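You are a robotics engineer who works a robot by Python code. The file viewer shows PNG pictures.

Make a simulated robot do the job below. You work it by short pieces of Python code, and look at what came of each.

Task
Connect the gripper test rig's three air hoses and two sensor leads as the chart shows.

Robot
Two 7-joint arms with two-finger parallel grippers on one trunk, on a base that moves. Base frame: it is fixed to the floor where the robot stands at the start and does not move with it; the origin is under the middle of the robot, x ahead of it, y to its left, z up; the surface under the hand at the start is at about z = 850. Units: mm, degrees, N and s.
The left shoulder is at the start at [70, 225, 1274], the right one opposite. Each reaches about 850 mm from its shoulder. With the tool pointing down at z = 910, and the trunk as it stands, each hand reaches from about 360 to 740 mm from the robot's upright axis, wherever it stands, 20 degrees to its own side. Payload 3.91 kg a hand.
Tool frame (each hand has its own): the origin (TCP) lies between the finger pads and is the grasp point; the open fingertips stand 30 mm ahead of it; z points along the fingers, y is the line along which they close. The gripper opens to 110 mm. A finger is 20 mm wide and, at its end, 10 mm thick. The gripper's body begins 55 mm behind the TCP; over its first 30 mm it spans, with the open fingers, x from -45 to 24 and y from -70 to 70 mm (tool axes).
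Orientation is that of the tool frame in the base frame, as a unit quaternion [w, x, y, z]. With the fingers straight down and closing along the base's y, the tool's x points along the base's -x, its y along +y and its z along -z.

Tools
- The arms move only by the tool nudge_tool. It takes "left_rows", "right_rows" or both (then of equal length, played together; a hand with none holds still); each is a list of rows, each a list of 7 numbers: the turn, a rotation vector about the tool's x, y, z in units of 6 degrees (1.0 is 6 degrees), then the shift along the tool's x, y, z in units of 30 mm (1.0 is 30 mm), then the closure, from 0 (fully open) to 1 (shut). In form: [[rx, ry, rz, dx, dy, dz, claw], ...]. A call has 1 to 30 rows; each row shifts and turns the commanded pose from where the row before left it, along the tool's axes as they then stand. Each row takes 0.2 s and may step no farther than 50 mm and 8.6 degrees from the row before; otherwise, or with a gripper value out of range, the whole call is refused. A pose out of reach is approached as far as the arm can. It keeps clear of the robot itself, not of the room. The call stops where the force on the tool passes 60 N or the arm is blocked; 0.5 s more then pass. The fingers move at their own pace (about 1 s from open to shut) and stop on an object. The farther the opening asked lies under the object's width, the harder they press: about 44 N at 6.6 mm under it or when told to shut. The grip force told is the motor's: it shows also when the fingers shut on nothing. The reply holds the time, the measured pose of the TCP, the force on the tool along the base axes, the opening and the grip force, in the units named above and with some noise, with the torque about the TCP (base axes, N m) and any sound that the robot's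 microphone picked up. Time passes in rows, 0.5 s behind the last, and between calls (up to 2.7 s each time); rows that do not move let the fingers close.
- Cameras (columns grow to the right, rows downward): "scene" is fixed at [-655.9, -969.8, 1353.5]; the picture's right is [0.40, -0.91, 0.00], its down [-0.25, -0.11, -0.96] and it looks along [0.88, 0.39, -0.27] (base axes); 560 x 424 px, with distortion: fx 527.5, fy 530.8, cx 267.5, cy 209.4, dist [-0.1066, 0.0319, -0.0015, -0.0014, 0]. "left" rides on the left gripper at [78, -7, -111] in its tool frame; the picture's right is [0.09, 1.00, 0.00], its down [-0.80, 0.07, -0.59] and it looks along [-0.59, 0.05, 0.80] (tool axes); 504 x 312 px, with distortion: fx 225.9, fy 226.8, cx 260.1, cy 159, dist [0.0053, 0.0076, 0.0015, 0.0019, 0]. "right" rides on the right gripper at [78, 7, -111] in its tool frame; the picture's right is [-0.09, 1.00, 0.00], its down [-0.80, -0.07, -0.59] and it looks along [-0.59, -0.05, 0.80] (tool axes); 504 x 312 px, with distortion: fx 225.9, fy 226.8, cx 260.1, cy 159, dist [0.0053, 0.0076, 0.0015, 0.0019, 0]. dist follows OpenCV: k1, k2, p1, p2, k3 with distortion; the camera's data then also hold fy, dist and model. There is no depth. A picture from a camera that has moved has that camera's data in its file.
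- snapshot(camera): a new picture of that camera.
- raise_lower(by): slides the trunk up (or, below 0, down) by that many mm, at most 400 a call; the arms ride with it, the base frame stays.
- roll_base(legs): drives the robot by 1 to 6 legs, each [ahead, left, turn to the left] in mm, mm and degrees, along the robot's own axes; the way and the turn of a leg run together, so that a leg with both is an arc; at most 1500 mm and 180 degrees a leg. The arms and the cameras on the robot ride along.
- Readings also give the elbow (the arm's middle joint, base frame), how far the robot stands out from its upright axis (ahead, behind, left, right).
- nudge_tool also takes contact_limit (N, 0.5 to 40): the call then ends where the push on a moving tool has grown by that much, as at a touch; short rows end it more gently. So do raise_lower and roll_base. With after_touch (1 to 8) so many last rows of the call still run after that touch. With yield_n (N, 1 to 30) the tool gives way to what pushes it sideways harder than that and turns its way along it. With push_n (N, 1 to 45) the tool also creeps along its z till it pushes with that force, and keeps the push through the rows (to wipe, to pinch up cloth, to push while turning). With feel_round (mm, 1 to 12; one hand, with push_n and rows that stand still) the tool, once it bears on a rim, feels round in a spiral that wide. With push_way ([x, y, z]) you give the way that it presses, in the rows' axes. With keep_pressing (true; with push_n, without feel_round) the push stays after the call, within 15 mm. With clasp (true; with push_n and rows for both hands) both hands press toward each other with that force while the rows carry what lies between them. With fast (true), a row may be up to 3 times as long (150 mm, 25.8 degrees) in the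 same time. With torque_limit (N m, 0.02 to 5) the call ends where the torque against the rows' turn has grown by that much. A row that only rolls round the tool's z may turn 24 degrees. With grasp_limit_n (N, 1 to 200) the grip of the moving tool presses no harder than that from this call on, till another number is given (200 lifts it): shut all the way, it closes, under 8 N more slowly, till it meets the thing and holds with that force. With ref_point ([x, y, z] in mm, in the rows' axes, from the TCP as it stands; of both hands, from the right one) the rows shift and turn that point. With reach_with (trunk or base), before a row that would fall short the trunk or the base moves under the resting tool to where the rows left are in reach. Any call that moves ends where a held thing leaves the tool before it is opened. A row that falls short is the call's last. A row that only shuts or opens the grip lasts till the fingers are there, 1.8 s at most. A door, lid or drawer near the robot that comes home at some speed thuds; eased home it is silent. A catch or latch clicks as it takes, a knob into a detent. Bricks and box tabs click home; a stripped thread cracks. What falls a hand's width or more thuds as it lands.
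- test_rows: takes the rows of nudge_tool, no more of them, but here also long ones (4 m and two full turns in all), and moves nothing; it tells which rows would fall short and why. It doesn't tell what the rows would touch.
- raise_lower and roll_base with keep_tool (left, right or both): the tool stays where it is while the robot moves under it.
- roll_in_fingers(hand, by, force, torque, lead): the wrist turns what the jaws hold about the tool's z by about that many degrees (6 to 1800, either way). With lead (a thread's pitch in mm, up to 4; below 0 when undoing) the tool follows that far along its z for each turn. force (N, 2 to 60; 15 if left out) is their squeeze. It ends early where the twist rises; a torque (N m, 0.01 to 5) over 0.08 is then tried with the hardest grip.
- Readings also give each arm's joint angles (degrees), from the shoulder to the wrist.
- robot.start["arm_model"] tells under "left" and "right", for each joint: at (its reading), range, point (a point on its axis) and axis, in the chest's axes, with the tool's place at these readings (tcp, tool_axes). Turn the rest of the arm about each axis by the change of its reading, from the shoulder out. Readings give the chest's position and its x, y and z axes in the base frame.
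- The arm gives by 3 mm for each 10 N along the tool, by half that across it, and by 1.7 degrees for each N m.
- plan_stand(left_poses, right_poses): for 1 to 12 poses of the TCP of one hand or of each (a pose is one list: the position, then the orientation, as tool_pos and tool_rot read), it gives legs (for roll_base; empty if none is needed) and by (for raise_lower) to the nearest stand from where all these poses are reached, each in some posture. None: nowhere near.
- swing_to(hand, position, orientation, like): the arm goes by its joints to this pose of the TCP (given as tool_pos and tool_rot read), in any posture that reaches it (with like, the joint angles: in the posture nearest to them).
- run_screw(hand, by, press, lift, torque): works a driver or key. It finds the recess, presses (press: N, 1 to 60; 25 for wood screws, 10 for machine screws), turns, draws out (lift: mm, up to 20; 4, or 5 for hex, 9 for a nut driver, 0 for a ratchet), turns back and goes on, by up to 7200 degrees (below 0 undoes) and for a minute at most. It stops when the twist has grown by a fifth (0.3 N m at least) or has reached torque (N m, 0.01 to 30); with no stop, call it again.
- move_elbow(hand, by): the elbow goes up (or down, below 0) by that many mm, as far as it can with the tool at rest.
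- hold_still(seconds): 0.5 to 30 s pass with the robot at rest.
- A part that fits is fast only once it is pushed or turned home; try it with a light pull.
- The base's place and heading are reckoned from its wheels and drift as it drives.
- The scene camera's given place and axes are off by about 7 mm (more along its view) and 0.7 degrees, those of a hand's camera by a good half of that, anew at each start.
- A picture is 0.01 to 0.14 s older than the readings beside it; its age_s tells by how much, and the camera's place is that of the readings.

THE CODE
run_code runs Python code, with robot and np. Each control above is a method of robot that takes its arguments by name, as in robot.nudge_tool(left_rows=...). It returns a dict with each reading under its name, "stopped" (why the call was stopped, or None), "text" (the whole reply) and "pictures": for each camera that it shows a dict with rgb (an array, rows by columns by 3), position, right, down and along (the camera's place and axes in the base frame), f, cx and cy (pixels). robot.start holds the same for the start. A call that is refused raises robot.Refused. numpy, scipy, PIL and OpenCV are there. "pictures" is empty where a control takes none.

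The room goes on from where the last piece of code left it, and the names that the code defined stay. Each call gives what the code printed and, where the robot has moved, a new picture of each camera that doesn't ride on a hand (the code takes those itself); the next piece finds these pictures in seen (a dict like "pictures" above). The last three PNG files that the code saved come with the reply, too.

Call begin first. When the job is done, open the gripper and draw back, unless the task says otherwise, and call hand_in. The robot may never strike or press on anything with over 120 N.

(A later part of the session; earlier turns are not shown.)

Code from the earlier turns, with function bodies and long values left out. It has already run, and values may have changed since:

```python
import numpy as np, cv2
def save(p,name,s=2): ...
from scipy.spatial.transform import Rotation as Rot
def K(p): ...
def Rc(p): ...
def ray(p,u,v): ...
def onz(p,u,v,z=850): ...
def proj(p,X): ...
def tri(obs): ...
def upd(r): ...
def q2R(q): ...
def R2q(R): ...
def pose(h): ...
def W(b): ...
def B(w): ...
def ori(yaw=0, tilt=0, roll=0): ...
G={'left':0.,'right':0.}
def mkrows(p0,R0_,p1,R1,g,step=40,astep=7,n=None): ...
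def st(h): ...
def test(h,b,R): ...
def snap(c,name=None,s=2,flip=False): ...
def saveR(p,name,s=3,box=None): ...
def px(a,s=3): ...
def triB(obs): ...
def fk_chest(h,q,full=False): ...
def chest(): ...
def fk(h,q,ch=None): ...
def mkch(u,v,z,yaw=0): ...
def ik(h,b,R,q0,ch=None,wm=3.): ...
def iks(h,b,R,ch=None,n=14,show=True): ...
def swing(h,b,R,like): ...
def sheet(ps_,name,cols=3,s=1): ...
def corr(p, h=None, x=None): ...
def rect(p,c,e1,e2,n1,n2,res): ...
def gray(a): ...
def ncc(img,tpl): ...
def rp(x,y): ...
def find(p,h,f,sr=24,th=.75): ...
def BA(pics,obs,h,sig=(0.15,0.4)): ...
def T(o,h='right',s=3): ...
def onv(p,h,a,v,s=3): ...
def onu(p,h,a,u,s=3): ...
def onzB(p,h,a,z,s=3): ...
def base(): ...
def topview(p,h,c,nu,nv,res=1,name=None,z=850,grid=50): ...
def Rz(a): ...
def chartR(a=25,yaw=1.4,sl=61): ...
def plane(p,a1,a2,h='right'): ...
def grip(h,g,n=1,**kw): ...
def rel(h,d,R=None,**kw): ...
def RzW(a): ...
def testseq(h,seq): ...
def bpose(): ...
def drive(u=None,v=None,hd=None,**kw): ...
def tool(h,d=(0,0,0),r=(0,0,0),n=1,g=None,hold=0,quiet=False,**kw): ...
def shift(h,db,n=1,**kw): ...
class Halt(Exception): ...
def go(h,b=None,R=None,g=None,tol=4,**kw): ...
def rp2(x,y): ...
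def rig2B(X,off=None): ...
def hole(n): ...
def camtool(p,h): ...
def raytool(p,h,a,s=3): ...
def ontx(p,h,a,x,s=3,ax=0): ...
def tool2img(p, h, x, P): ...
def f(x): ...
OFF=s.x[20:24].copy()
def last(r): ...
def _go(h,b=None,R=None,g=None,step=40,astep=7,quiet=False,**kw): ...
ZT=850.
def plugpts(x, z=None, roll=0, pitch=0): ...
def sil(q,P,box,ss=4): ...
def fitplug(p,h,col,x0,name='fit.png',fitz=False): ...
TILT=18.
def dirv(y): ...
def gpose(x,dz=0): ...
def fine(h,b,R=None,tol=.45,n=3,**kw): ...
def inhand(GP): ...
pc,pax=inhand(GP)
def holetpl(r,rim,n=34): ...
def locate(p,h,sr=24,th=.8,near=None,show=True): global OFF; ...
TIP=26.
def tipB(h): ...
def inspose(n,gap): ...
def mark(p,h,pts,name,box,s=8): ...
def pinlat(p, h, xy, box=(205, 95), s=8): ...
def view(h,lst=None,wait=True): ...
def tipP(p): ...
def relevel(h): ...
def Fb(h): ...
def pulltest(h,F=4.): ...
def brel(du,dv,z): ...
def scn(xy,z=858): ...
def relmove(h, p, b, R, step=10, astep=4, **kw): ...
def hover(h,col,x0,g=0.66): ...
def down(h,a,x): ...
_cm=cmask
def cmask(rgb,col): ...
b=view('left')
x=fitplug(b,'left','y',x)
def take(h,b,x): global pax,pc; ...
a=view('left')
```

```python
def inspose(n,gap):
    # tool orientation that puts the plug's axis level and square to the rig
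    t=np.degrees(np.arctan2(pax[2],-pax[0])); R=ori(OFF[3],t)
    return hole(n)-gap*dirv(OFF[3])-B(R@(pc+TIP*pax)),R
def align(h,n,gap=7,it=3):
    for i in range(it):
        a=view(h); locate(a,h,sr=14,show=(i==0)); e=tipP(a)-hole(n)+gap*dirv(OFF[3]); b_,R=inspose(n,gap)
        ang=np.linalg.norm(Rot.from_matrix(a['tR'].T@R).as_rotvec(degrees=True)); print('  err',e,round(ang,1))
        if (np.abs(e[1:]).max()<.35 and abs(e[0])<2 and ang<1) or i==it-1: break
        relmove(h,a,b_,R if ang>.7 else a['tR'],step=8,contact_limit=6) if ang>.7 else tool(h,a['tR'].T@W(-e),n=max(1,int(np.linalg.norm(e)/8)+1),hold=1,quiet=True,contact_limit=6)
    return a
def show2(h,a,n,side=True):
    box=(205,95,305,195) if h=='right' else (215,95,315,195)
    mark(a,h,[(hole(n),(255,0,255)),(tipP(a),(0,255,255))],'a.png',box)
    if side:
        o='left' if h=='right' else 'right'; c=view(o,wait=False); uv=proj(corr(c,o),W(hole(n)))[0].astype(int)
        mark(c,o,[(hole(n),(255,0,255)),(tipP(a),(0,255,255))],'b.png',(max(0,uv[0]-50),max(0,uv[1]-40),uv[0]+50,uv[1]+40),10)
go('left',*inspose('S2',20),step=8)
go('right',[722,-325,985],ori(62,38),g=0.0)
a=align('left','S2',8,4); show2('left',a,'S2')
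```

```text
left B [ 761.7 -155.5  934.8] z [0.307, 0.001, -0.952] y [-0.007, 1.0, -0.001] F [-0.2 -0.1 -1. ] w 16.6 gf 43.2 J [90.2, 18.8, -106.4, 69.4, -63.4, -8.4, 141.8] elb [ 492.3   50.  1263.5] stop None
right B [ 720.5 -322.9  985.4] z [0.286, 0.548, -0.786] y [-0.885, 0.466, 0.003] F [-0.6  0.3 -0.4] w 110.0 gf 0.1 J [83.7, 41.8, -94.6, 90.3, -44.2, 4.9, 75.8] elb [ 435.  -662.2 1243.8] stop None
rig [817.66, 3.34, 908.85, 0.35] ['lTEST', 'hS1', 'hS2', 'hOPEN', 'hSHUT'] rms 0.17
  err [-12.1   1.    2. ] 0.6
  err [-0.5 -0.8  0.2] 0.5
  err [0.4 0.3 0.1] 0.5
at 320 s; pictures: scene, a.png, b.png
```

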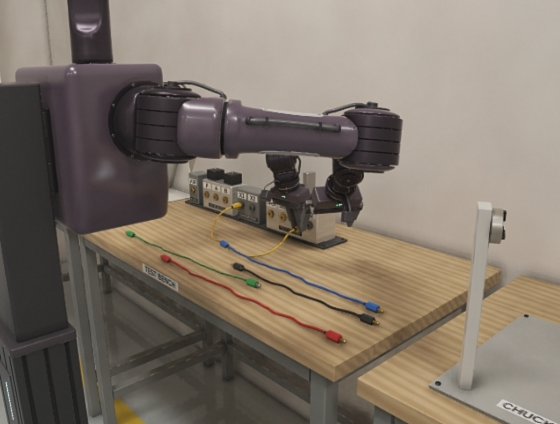

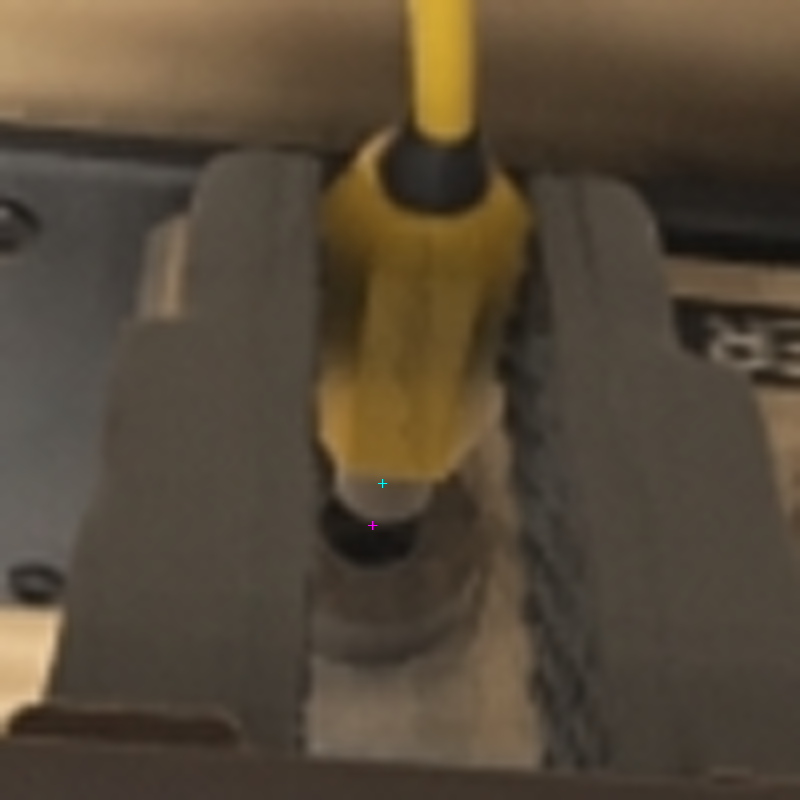

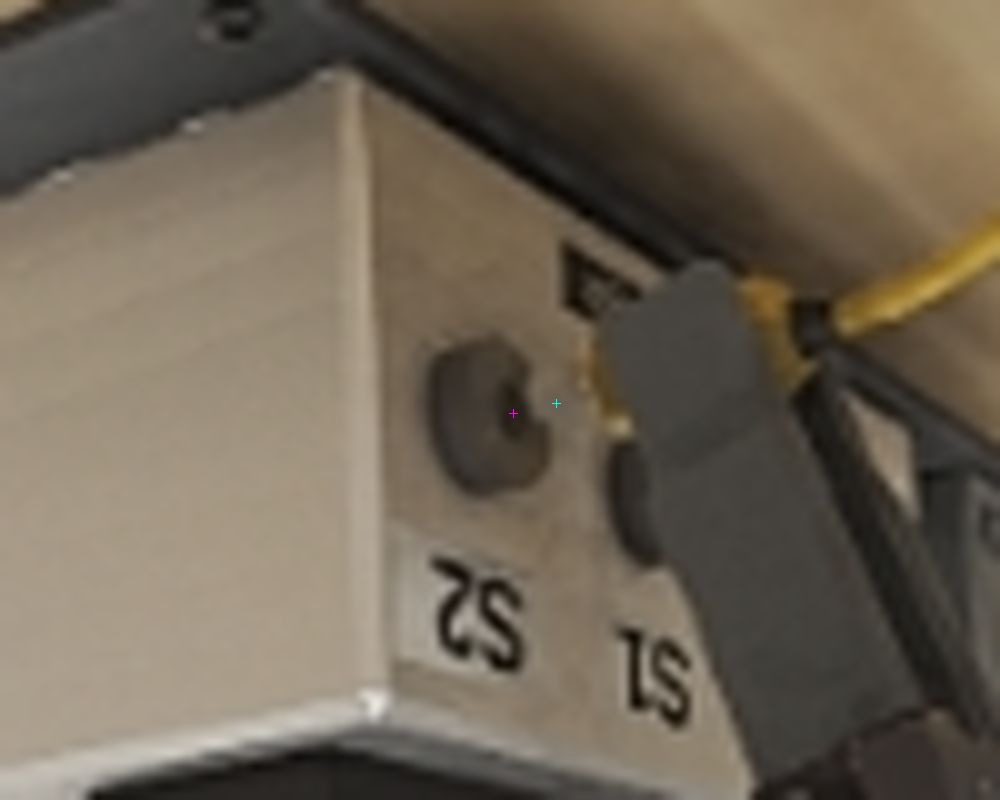

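```python
def heard(r): return [l for l in r['text'].split('\n') if 'heard' in l or 'went' in l]
def depth(h,n):
    a=view(h); locate(a,h,sr=12,show=False); e=tipP(a)-hole(n); print('depth',e,'F',Fb(h)); return a,e
def insert(h,n,F=15):
    r=tool(h,pax*12,n=12,contact_limit=5); print(heard(r))
    r=upd(robot.nudge_tool(**{h+'_rows':[[0,0,0,0,0,0,1.0]]*5},push_n=F,push_way=[float(t) for t in pax],feel_round=2.5,ref_point=[float(t) for t in pc+TIP*pax])); print(heard(r)); st(h)
    return depth(h,n)
shift('left',[0,-0.2,0.8],hold=1,quiet=True)
a,e=insert('left','S2'); show2('left',a,'S2')
```

```text
left B [ 780.9 -156.7  933.4] z [0.308, -0.0, -0.952] y [-0.011, 1.0, -0.004] F [-0.9 -1.5 -0.6] w 16.6 gf 43.5 J [89.4, 15.8, -106.4, 62.7, -62.9, -6.5, 139.0] elb [ 496.4   34.5 1263. ] stop stopped in row 8 (left hand): the force on the tool changed by as much as was asked; the commanded pose now lies on the row's line, as far along as the tool got
[]
['the left tool went since the first touch: [7.5, -4.1, 0.5]', 'heard: snap']
left B [ 790.9 -157.5  934.6] z [0.288, 0.018, -0.957] y [-0.014, 1.0, 0.014] F [-3.4 -0.7  1.5] w 16.6 gf 43.7 J [89.1, 12.1, -106.6, 55.7, -64.2, -4.2, 136.3] elb [ 500.2   17.4 1260. ] stop stopped in row 5 (left hand): it sank and bears again, or is held from two sides; the commanded pose is now the measured one
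depth [ 9.  -0.6  1. ] F [-3.7 -0.6  2. ]
at 327 s; pictures: scene, a.png, b.png
```

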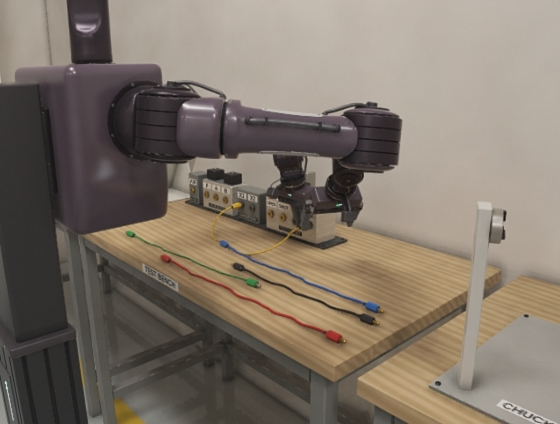

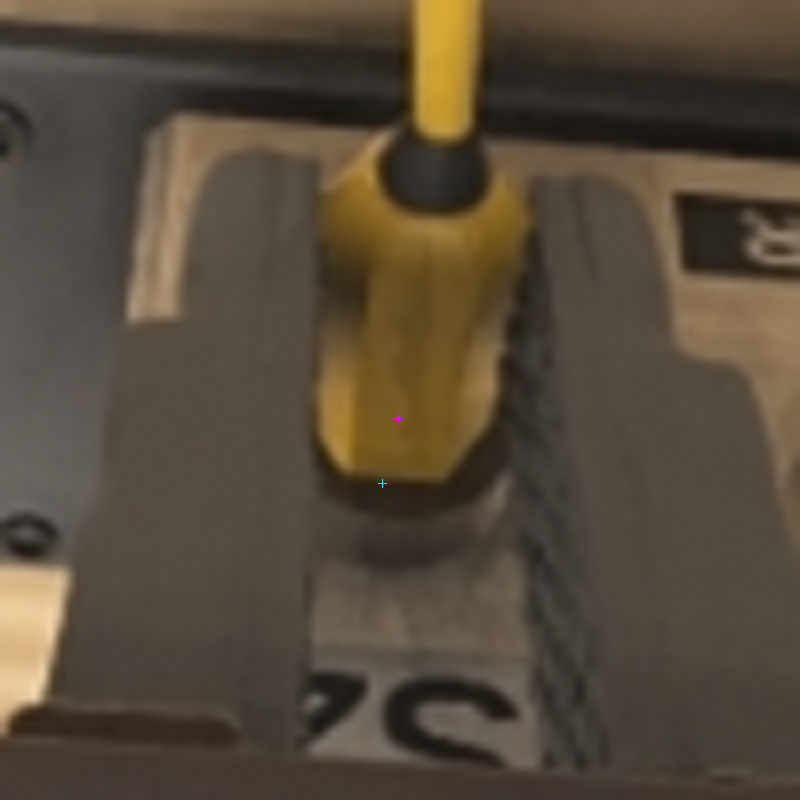

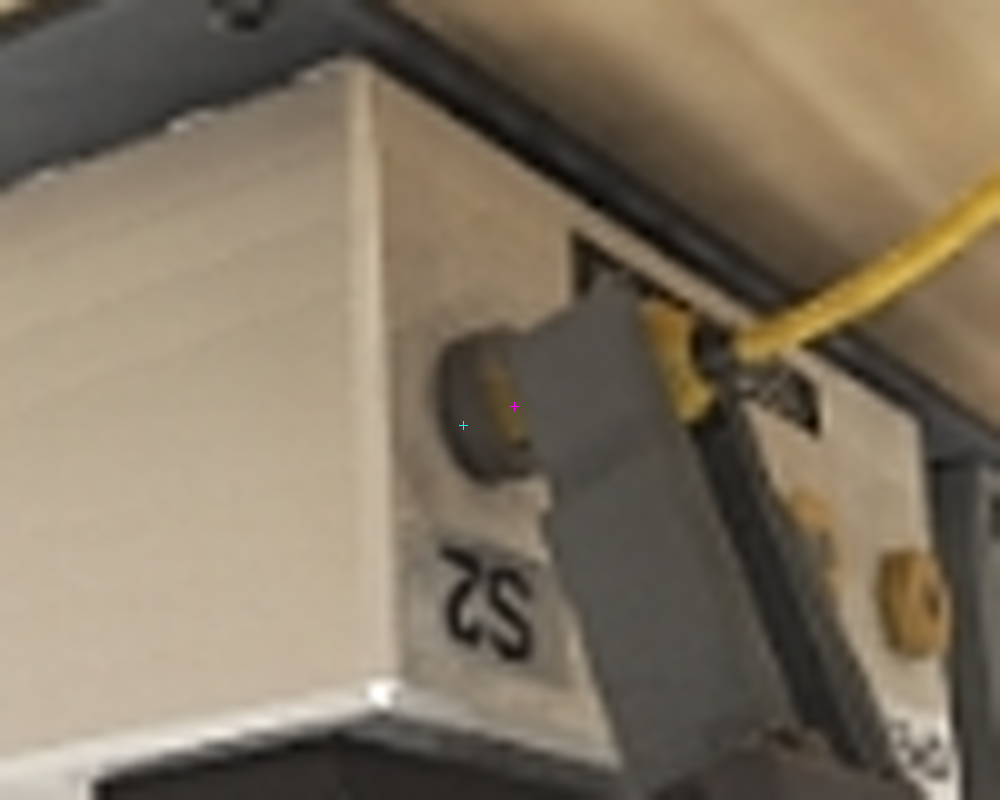

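```python
def seat(h,n):
    r=tool(h,pax*4.5,n=9,hold=2,contact_limit=16); print(heard(r)); a,e1=depth(h,n)
    pulltest(h); a,e2=depth(h,n)
    return e1,e2
def release(h):
    f=Fb(h)[0]; tool(h,pax*f*.33,n=2,hold=3,quiet=True)
    grip(h,0.72,3); shift(h,[-8,0,48],n=5)
e1,e2=seat('left','S2')
if abs(e1[0]-e2[0])<1 and Fb('left')[0]>2.5:
    release('left')
    c=view('right'); saveR(c,'b.png',6,(170,70,340,190))
    go('left',[640,-40,1060],ori(-10,12))
    a=view('left'); saveR(a,'a.png')
```

```text
left B [ 791.1 -157.5  934.8] z [0.282, 0.017, -0.959] y [-0.016, 1.0, 0.013] F [-12.8  -0.4   3.1] w 16.6 gf 43.6 J [88.9, 11.3, -106.7, 53.9, -64.5, -3.2, 135.5] elb [ 501.1   12.4 1258.9] stop None
[]
depth [ 9.  -0.6  0.9] F [-13.3  -1.    3.2]
  u 791.1 F [-7.8  0.9  1.2] []
  u 790.9 F [-0.5  0.2  2.1] []
  u 790.7 F [1.2 0.4 2.1] []
  u 790.7 F [4.7 1.4 2. ] []
depth [ 9.1 -0.6  0.9] F [4.9 0.7 1.3]
left B [ 792.8 -158.2  934.7] z [0.288, 0.018, -0.957] y [-0.018, 1.0, 0.014] F [ 0.2 -0.8  0.1] w 30.4 gf 0.0 J [89.0, 12.3, -106.3, 56.0, -64.4, -4.6, 136.4] elb [ 496.8   18.8 1259.1] stop None
left B [ 784.5 -156.4  982.7] z [0.288, 0.018, -0.957] y [-0.018, 1.0, 0.014] F [ 0.1  0.3 -0.1] w 30.4 gf 0.0 J [93.3, 15.2, -103.0, 61.9, -69.9, -4.8, 138.5] elb [ 493.9   32.2 1282. ] stop None
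left B [ 638.4  -39.9 1059.8] z [0.206, -0.042, -0.978] y [0.179, 0.984, -0.005] F [0.1 0.8 0.3] w 30.4 gf 0.2 J [115.4, 49.3, -113.0, 108.4, -73.1, 5.4, 138.4] elb [ 395.4  187.2 1355.7] stop None
at 344 s; pictures: scene, b.png, a.png
```

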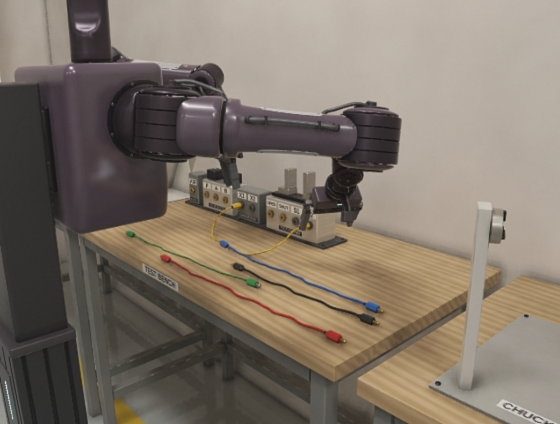

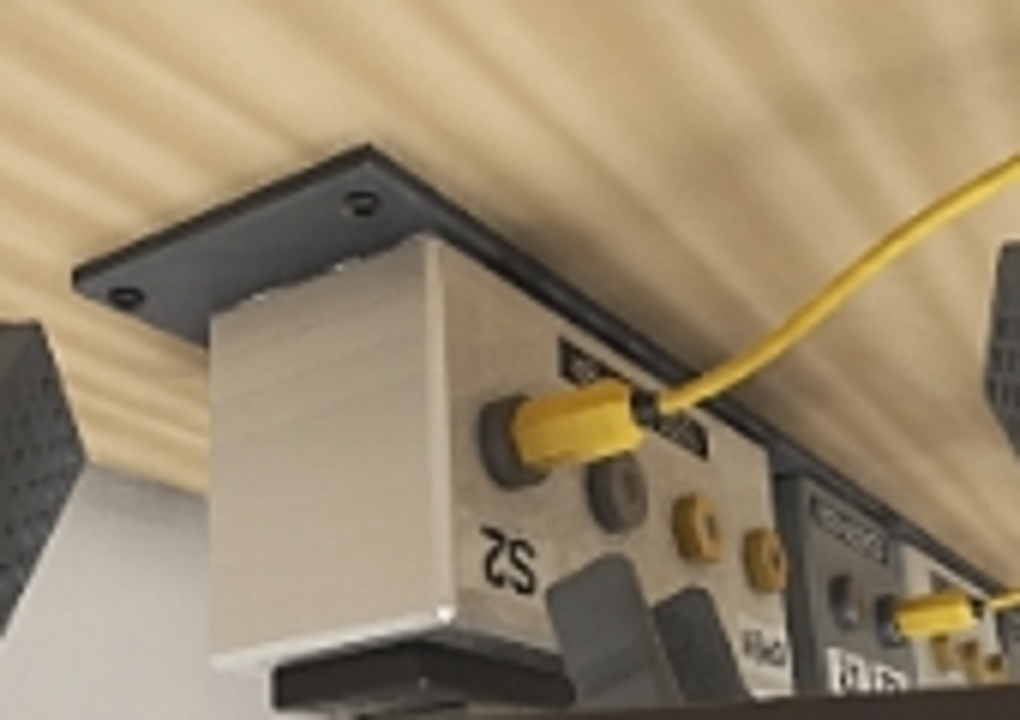

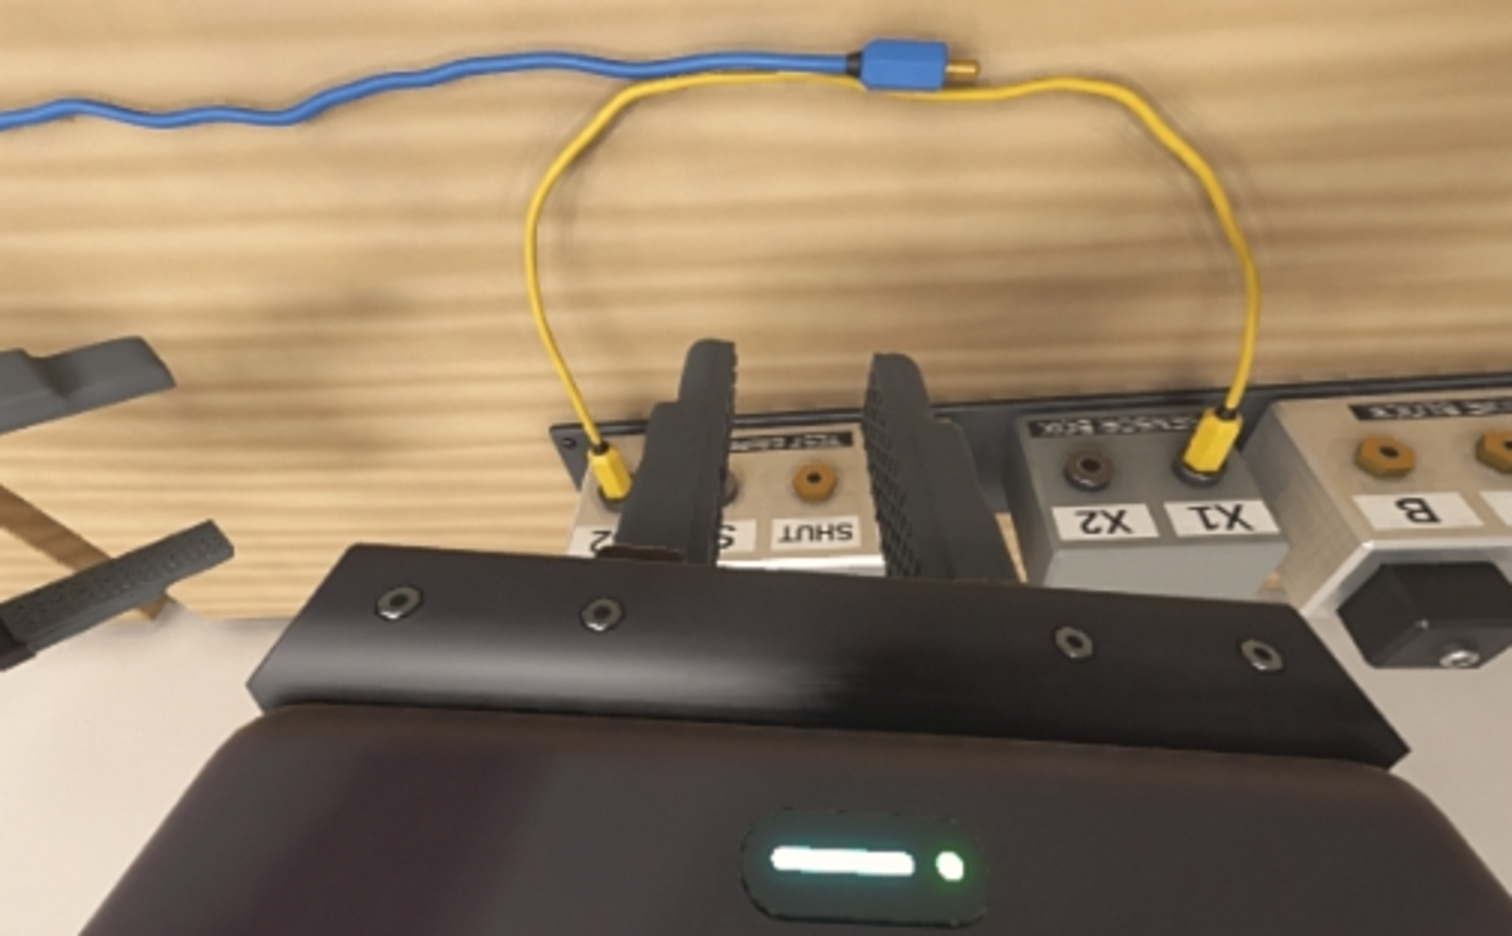

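```python
go('right',brel(480,-270,1050),ori(35,35))
go('left',[580,-80,1060],ori(-10,10))
a=view('left'); topview(a,'left',(630,-80),600,900,0.6,'b.png',z=853,grid=25);
```

```text
right B [ 606.8 -521.3 1048.6] z [0.468, 0.327, -0.821] y [-0.574, 0.819, -0.001] F [ 0.4 -0.   0.6] w 110.0 gf 0.1 J [85.3, 84.7, -85.9, 123.5, -54.7, -2.7, 92.2] elb [ 244.  -773.  1268.2] stop None
left B [ 577.6  -78.2 1059.6] z [0.174, -0.028, -0.984] y [0.169, 0.986, 0.002] F [-0.1 -0.9  0.7] w 30.4 gf 0.0 J [119.2, 47.0, -114.2, 120.4, -73.3, 6.5, 152.3] elb [ 397.9  178.8 1371.6] stop None
at 347 s; pictures: scene, b.png
```

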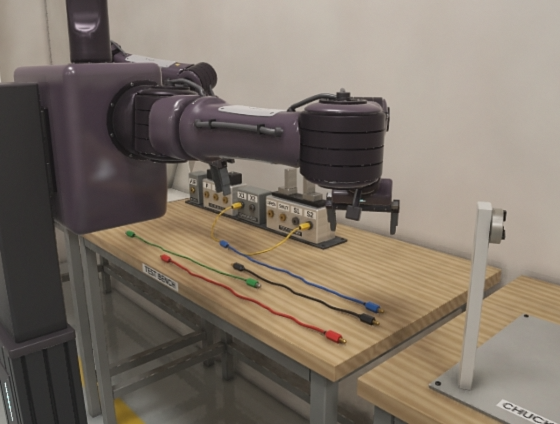

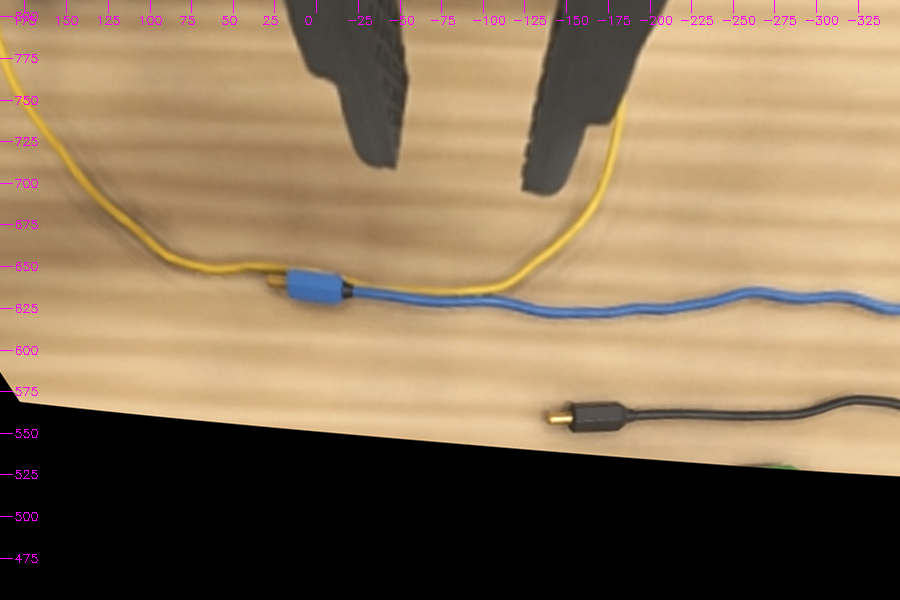

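```python
x=fitplug(a,'left','b',[638,0,85],None)
go('left',[655,x[1]-3,930],ori(0,TILT),g=1.0)
go('left',[655,x[1]-3,888],ori(0,TILT),step=3,contact_limit=3)
a=view('left'); saveR(a,'a.png',2)
go('left',[598,x[1]-3,888],ori(0,TILT),step=3,contact_limit=5)
shift('left',[6,0,0],quiet=True); shift('left',[0,0,70],n=4)
b=view('left'); saveR(b,'b.png',2)
```

```text
plug b [635.1  -1.9  83.6] miss 0.102
left B [656.3  -5.9 929.4] z [0.308, 0.004, -0.951] y [-0.002, 1.0, 0.004] F [-0.2  0.1  0.8] w 0.0 gf 31.1 J [101.6, 50.5, -122.5, 103.7, -54.2, -12.7, 140.7] elb [ 401.3  194.7 1302.4] stop None
left B [655.9  -4.6 888.8] z [0.312, 0.003, -0.95] y [0.0, 1.0, 0.003] F [ 0.3 -0.5 -0.5] w 0.0 gf 30.5 J [95.8, 49.0, -123.3, 100.4, -49.1, -15.3, 138.6] elb [ 411.6  184.7 1285.2] stop None
left B [603.2  -5.2 886.2] z [0.303, -0.001, -0.953] y [-0.001, 1.0, -0.001] F [ 0.1 -0.2  0.2] w 0.0 gf 31.1 J [89.1, 57.2, -116.5, 109.8, -52.0, -22.9, 137.5] elb [ 381.   216.3 1267.2] stop stopped in row 20 (left hand): the force on the tool changed by as much as was asked; the commanded pose now lies on the row's line, as far along as the tool got
left B [609.4  -5.1 959. ] z [0.304, -0.005, -0.953] y [0.002, 1.0, -0.005] F [-0.4 -0.4  0. ] w 0.0 gf 31.0 J [98.3, 60.2, -111.5, 115.2, -64.2, -16.6, 142.4] elb [ 365.1  223.7 1286. ] stop None
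at 359 s; pictures: scene, a.png, b.png
```

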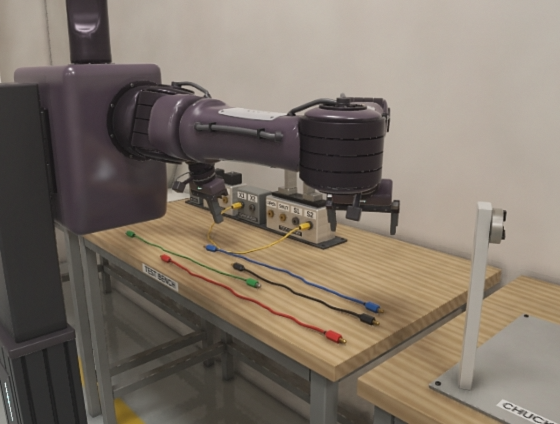

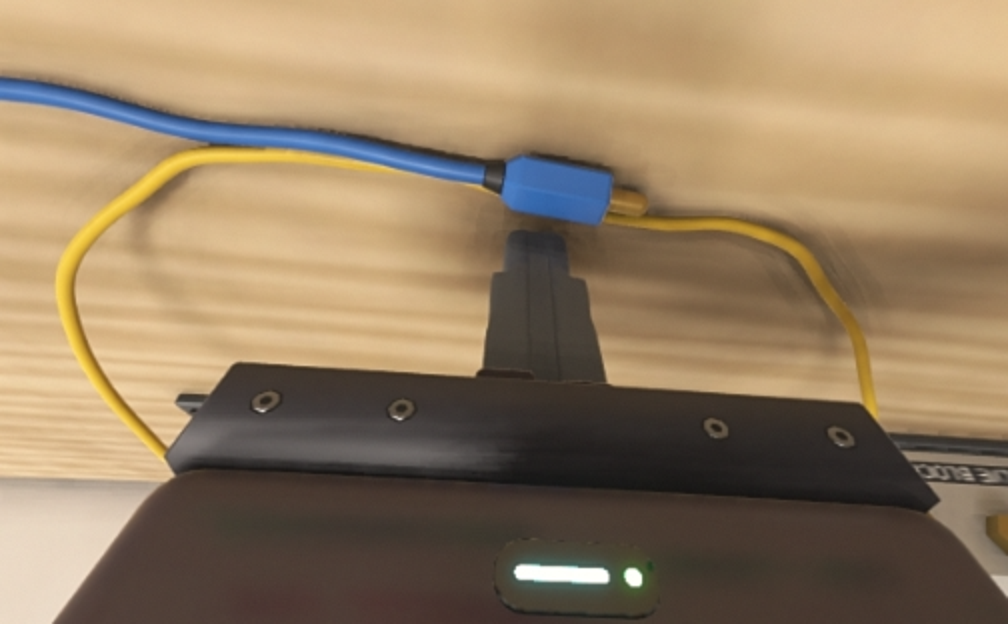

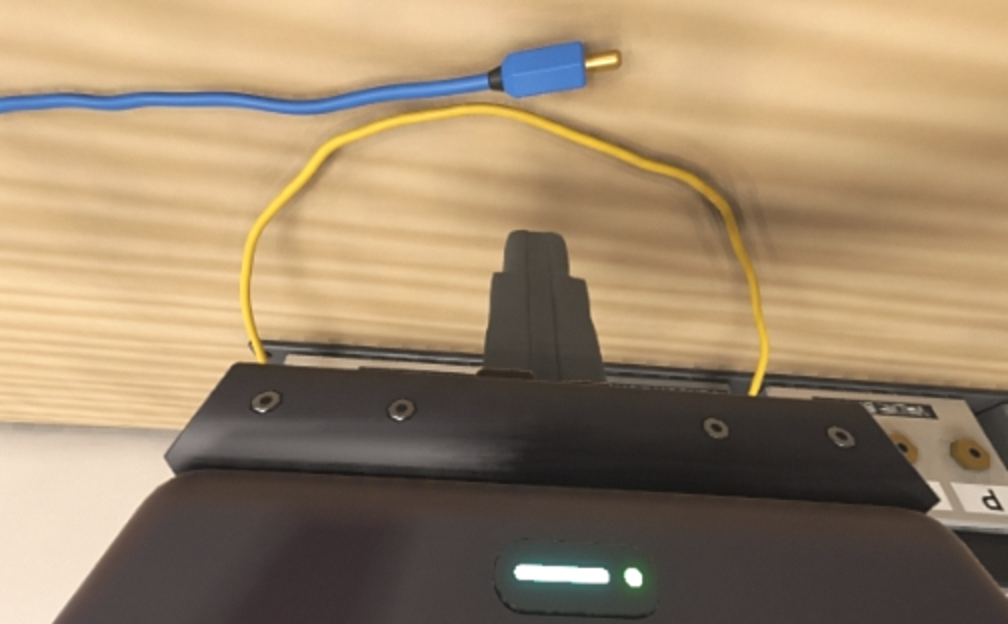

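```python
x=fitplug(b,'left','b',[590,-5,100],None)
topview(b,'left',(620,-10),400,700,0.35,'b.png',z=853,grid=20)
go('left',[690,-10,1010],ori(0,25),g=0.0)
a=view('left'); saveR(a,'a.png')
```

```text
plug b [589.5  -4.2 104.9] miss 0.098
left B [ 690.9   -8.6 1008.9] z [0.423, -0.0, -0.906] y [0.002, 1.0, 0.0] F [-0.3 -0.5  0. ] w 109.6 gf 0.1 J [102.1, 54.1, -108.5, 104.9, -63.5, -14.7, 138.8] elb [ 389.5  205.1 1301.7] stop None
at 361 s; pictures: scene, b.png, a.png
```

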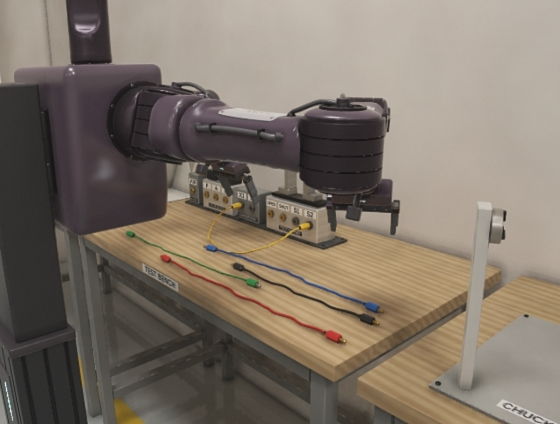

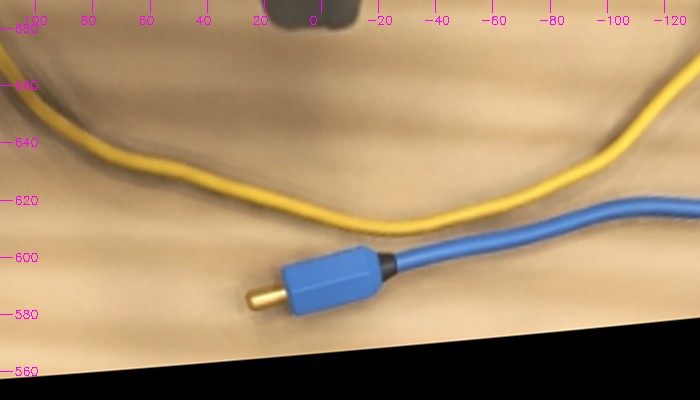

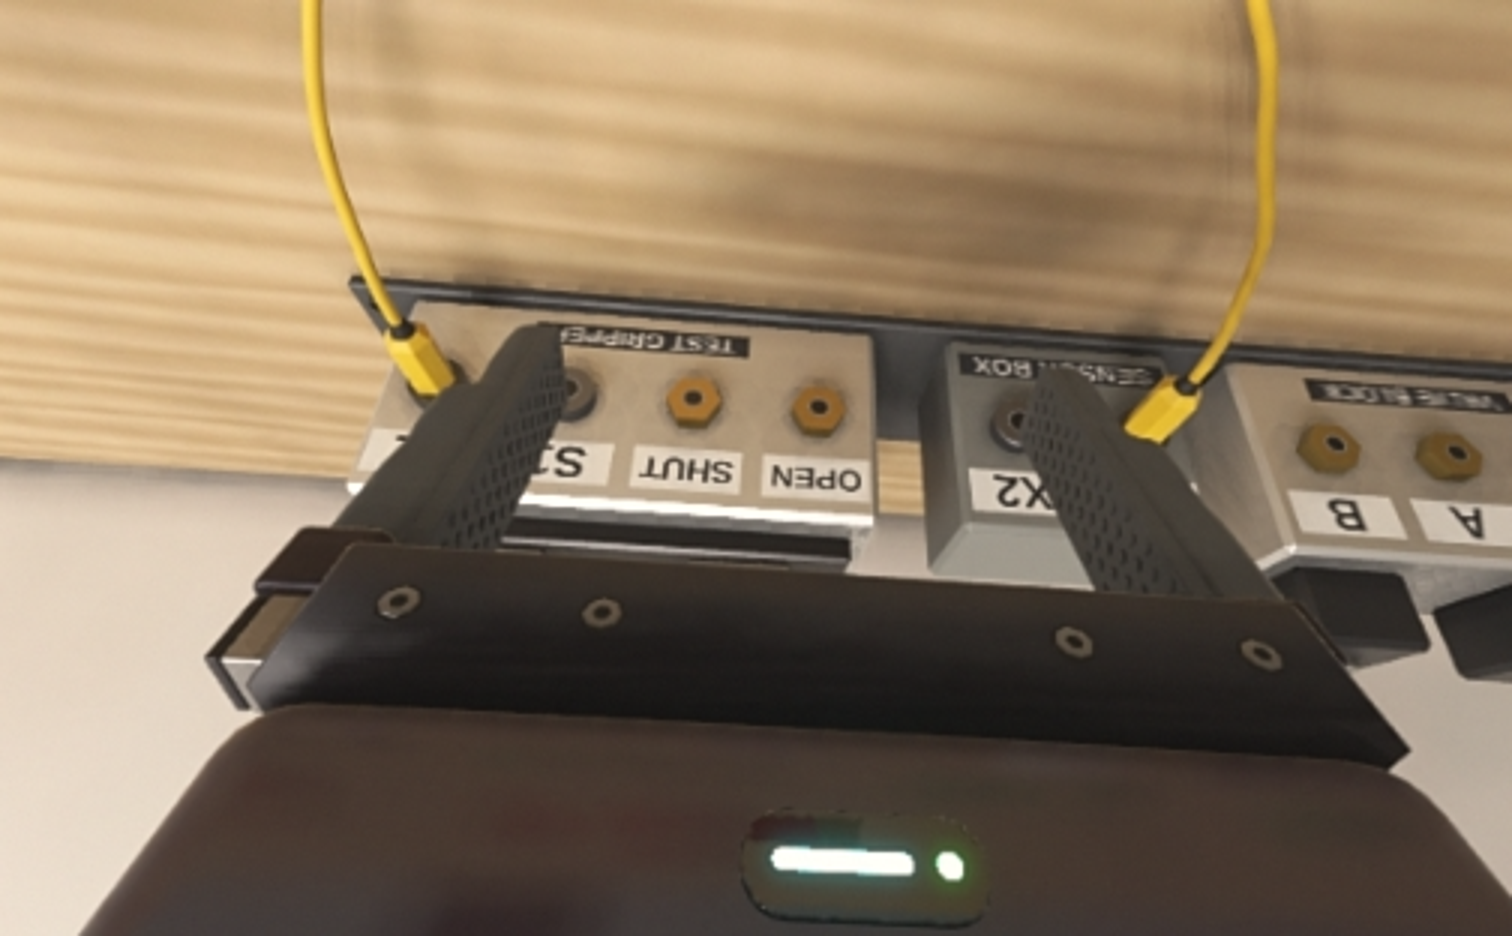

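```python
go('left',[600,18,940],ori(0,TILT),g=1.0)
go('left',[598,18,886],ori(0,TILT),step=3,contact_limit=3)
a=view('left'); saveR(a,'a.png',2)
```

```text
left B [599.1  16.2 941.8] z [0.312, -0.003, -0.95] y [-0.002, 1.0, -0.003] F [ 0.3 -0.1 -0.4] w 0.0 gf 34.5 J [98.2, 64.5, -114.4, 116.5, -60.9, -18.3, 138.8] elb [ 347.3  237.6 1279.6] stop None
left B [599.1  18.7 885.1] z [0.303, 0.002, -0.953] y [-0.004, 1.0, 0.001] F [ 0.2  0.3 -1. ] w 0.0 gf 34.6 J [90.3, 62.2, -116.6, 111.5, -52.4, -22.2, 134.3] elb [ 359.4  231.9 1259.1] stop None
at 367 s; pictures: scene, a.png
```

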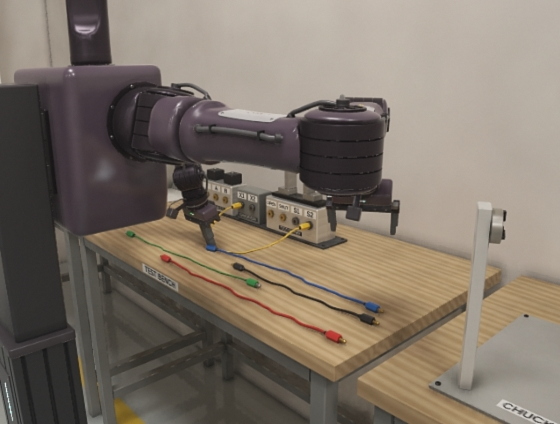

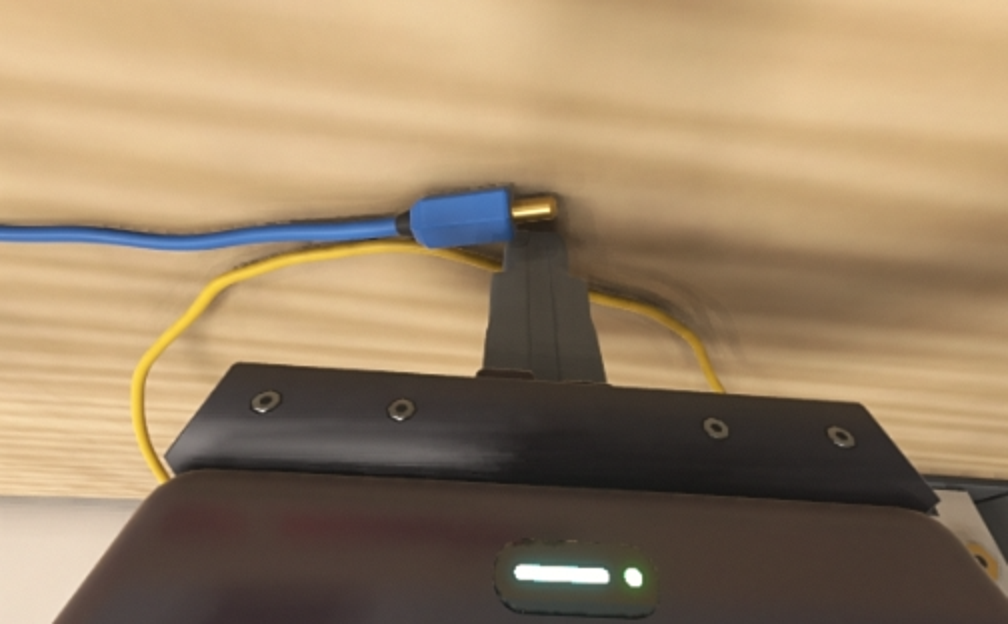

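```python
go('left',[560,12,886],ori(0,TILT),step=3,contact_limit=4)
shift('left',[6,0,0],quiet=True); shift('left',[0,0,70],n=4)
b=view('left'); x=fitplug(b,'left','b',[560,-5,110],None)
topview(b,'left',(590,-10),400,700,0.35,'b.png',z=853,grid=20)
def restL(): go('left',brel(500,170,1090),ori(-45,35),g=0.0)
def restR(): go('right',brel(480,-270,1050),ori(35,35),g=0.0)
restL()
drive(135,200); st('left'); st('right')
```

```text
left B [561.9  13.2 884.1] z [0.312, -0.003, -0.95] y [0.001, 1.0, -0.003] F [ 0.3 -0.4 -0.5] w 0.0 gf 34.2 J [93.2, 65.8, -120.4, 119.3, -52.0, -25.6, 136.5] elb [ 341.4  239.3 1261.8] stop stopped in row 14 (left hand): the force on the tool changed by as much as was asked; the commanded pose now lies on the row's line, as far along as the tool got
left B [567.2  10.5 954.1] z [0.312, -0.003, -0.95] y [0.001, 1.0, -0.003] F [-0.4  0.6 -0.1] w 0.0 gf 33.8 J [103.6, 67.9, -116.8, 124.4, -64.2, -18.4, 142.8] elb [ 331.8  244.  1279.9] stop None
plug b [556.6 -15.3 116.3] miss 0.079
left B [ 629.   -83.  1090.4] z [0.405, -0.404, -0.82] y [0.711, 0.704, 0.004] F [1.  0.  0.1] w 109.7 gf 0.0 J [112.0, 66.9, -106.5, 121.6, -54.3, 2.4, 102.2] elb [ 328.7  242.8 1307.8] stop None
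base [138.3 199.8] hd -0.5 chest z 1264.7 None
left B [ 637.7  371.4 1090.3] z [0.405, -0.404, -0.82] y [0.709, 0.706, 0.003] F [ 0.3 -0.1  1.4] w 109.7 gf 0.1 J [112.0, 66.8, -106.5, 121.5, -54.3, 2.4, 102.2] elb [ 342.2  694.1 1310.3] stop None
right B [ 616.7  -68.6 1049.9] z [0.47, 0.326, -0.82] y [-0.574, 0.819, -0.003] F [ 0.8  0.6 -0.6] w 110.0 gf 0.1 J [81.1, 84.4, -79.9, 123.4, -56.5, -2.2, 92.6] elb [ 256.5 -318.7 1259.4] stop None
at 380 s; pictures: scene, b.png
```

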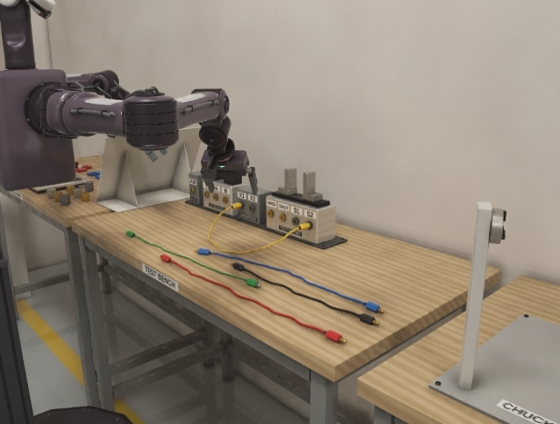

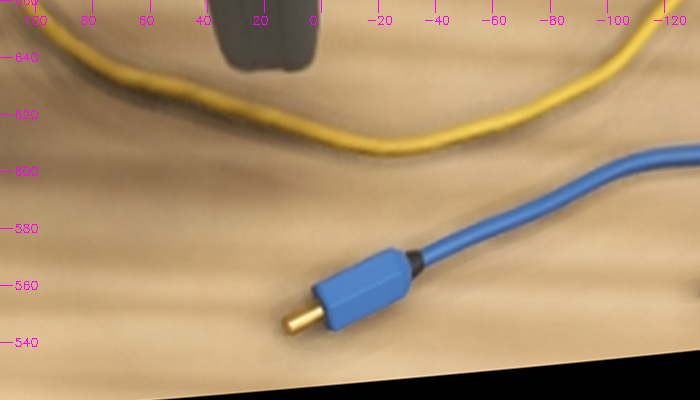

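```python
iks('left',brel(290,640,1080),ori(35,35),n=8)
testseq('left',[(brel(420,250,1100),ori(-35,35)),(brel(330,420,1090),ori(0,35)),(brel(290,640,1080),ori(35,35))])
testseq('right',[gpose([556,-15,116],32)])
```

```text
left [ 74.2 131.3 -77.9 116.4 -53.1  -4.6 113.2] margin 16 elbow [  36.6  668.5 1318. ]
   left [143.5  19.2 101.9 116.8  49.1  -3.  162.6] margin 9 elbow [ 379.4  546.1 1484. ]
   left [  22.4   11.3   68.6  119.1   10.9 -109.2  -46.6] margin 6 elbow [328.  505.4 998.3]
10 every row is in reach
6 every row is in reach
at 380 s; pictures: scene
```

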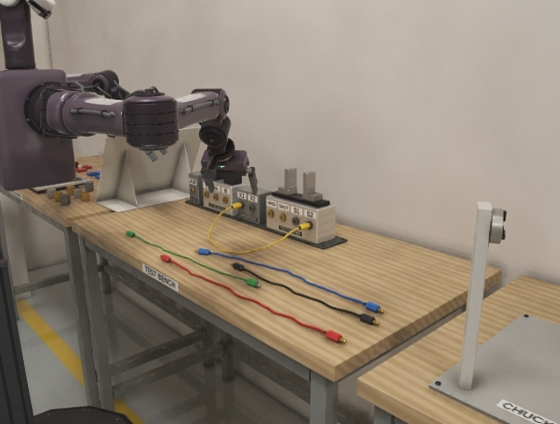

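```python
go('left',[660,440,1050],ori(-45,35))
go('right',[570,-40,980],ori(100,TILT),g=0.66)
a=view('right'); x=fitplug(a,'right','b',[556,-12,116],None)
a,x=hover('right','b',x)
down('right',a,x)
b=view('right'); x=fitplug(b,'right','b',x); print(B(b['tp']),(np.array([x[0],x[1],0])-B(b['tp']))@dirv(x[2])); saveR(b,'a.png',2)
```

```text
left B [ 659.9  438.5 1049.8] z [0.405, -0.404, -0.82] y [0.709, 0.706, 0.003] F [ 0.2 -0.  -0.7] w 109.7 gf 0.0 J [106.8, 73.1, -108.8, 113.7, -50.5, 5.3, 87.7] elb [ 313.   706.6 1284.8] stop None
right B [568.9 -40.4 979.5] z [-0.054, 0.302, -0.952] y [-0.984, -0.179, -0.001] F [-0.1  0.2 -0.5] w 37.3 gf 0.1 J [83.6, 65.7, -87.5, 108.8, -77.8, 11.5, 33.0] elb [ 345.3 -287.7 1250.6] stop None
plug b [558.1  -9.8 117.7] miss 0.129
right B [562.2 -16.4 915.4] z [-0.152, 0.276, -0.949] y [-0.886, -0.463, 0.007] F [-0.9  0.6 -0.9] w 37.3 gf 0.0 J [81.6, 57.3, -97.6, 102.4, -71.6, 9.9, 16.7] elb [ 381.9 -265.  1240.2] stop None
plug b [558.6 -11.4 115.4] miss 0.219
plug b [557.5  -9.6 116.3] miss 0.274
right B [561.6 -17.8 881.1] z [-0.133, 0.274, -0.952] y [-0.896, -0.444, -0.002] F [-0.2  0.  -0.4] w 37.3 gf 0.1 J [77.7, 56.7, -98.7, 100.6, -67.3, 6.7, 15.9] elb [ 382.3 -263.1 1227.2] stop stopped in row 8 (right hand): the force on the tool changed by as much as was asked; the commanded pose now lies on the row's line, as far along as the tool got
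plug b [559.3 -10.9 114.5] miss 0.289
[561.6 -15.5 881.4] 5.146305321307667
at 391 s; pictures: scene, fit.png, a.png
```

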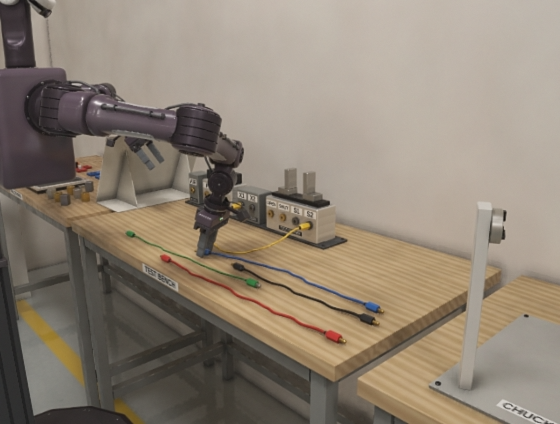

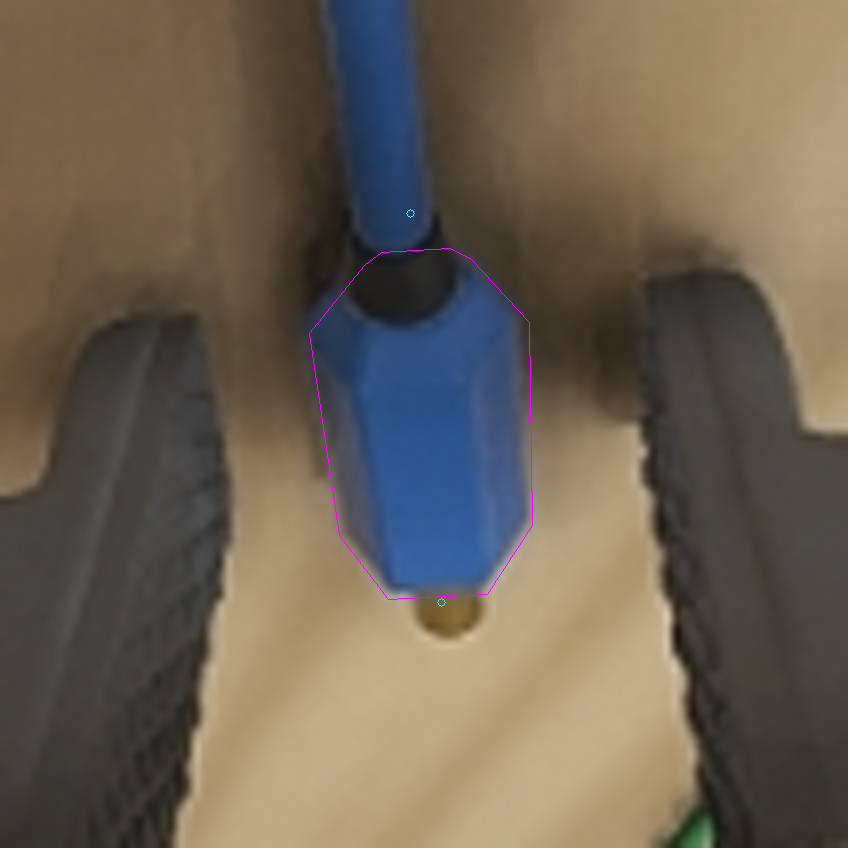

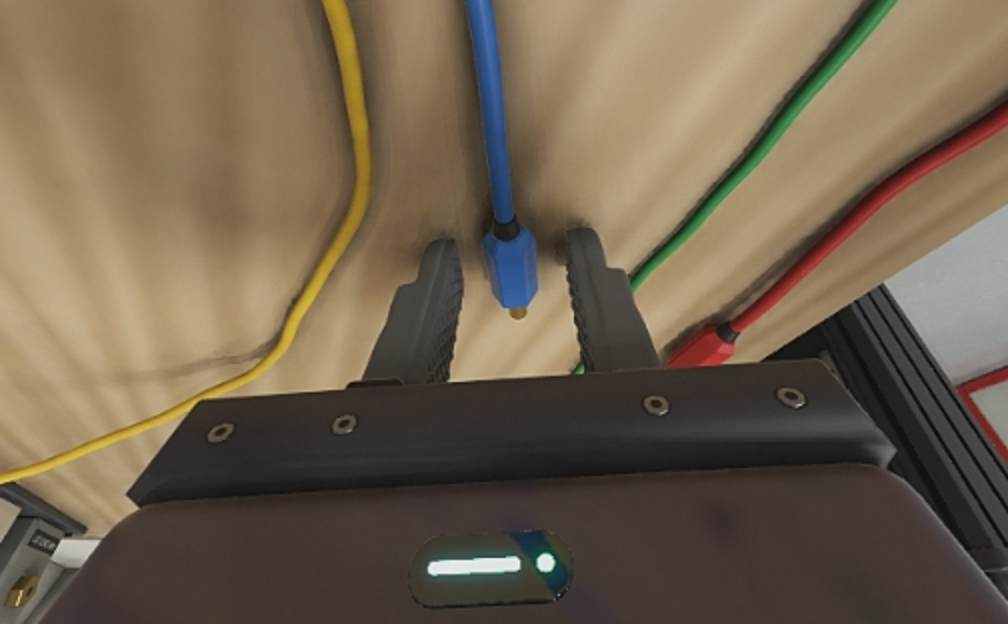

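```python
def fitdown(h,col,x):
    global ZT
    b=view(h); ZT=B(b['tp'])[2]-32.2
    try: x=fitplug(b,h,col,x)
    finally: ZT=850.
    print('fwd',(np.array([x[0],x[1],0])-B(b['tp']))@dirv(x[2])); return b,x
shift('right',-2*dirv(x[2]),hold=1,quiet=True)
b,x=fitdown('right','b',x)
take('right',b,x)
go('right',[590,60,945],ori(80,TILT),step=15,astep=4)
go('right',[670,170,945],ori(45,TILT),step=15,astep=4)
go('right',[735,246,940],ori(0.3,TILT),step=15,astep=4)
a=view('right'); locate(a,'right',sr=40); saveR(a,'a.png')
```

```text
plug b [558.3  -9.2 114. ] miss 0.303
fwd 10.120584468153456
right B [563.3 -21.2 882.9] z [-0.137, 0.271, -0.953] y [-0.896, -0.445, 0.002] F [ 1.3 -0.9  2. ] w 16.4 gf 41.5 J [77.8, 56.5, -98.7, 99.7, -67.6, 7.2, 15.4] elb [ 387.1 -267.3 1226.7] stop None
pc [-2.2  0.  26.5] pax [-0.953, 0.0, 0.303]
right B [563.4 -20.3 921.2] z [-0.138, 0.273, -0.952] y [-0.896, -0.445, 0.002] F [ 0.3 -0.5 -0.8] w 16.4 gf 41.6 J [81.2, 58.3, -95.9, 103.2, -72.5, 9.3, 17.7] elb [ 376.7 -268.4 1239.2] stop None
right B [589.2  59.4 946.4] z [0.056, 0.309, -0.95] y [-0.985, 0.171, -0.003] F [-0.  -0.2 -1. ] w 16.4 gf 42.0 J [79.8, 52.5, -90.2, 109.7, -67.4, -1.3, 64.7] elb [ 402.  -247.  1232.7] stop None
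right B [670.4 170.7 946.6] z [0.217, 0.221, -0.951] y [-0.709, 0.705, 0.002] F [-0.5  0.1  0. ] w 16.4 gf 41.5 J [78.5, 27.1, -86.9, 90.4, -69.8, -15.2, 103.4] elb [ 477.1 -143.4 1214.3] stop None
right B [734.8 245.6 938.2] z [0.307, 0.0, -0.952] y [-0.001, 1.0, -0.0] F [-0.4  0.4  0.3] w 16.4 gf 42.2 J [78.9, -0.3, -85.7, 56.6, -76.0, -26.4, 142.0] elb [ 502.3   -5.8 1211.3] stop None
rig [817.49, 9.49, 908.07, 0.52] ['lVALVE', 'lOUT', 'lBOX', 'hX2', 'hOPEN', 'hA', 'hB', 'hP', 'hAIR'] rms 0.15
at 406 s; pictures: scene, fit.png, b.png, a.png
```

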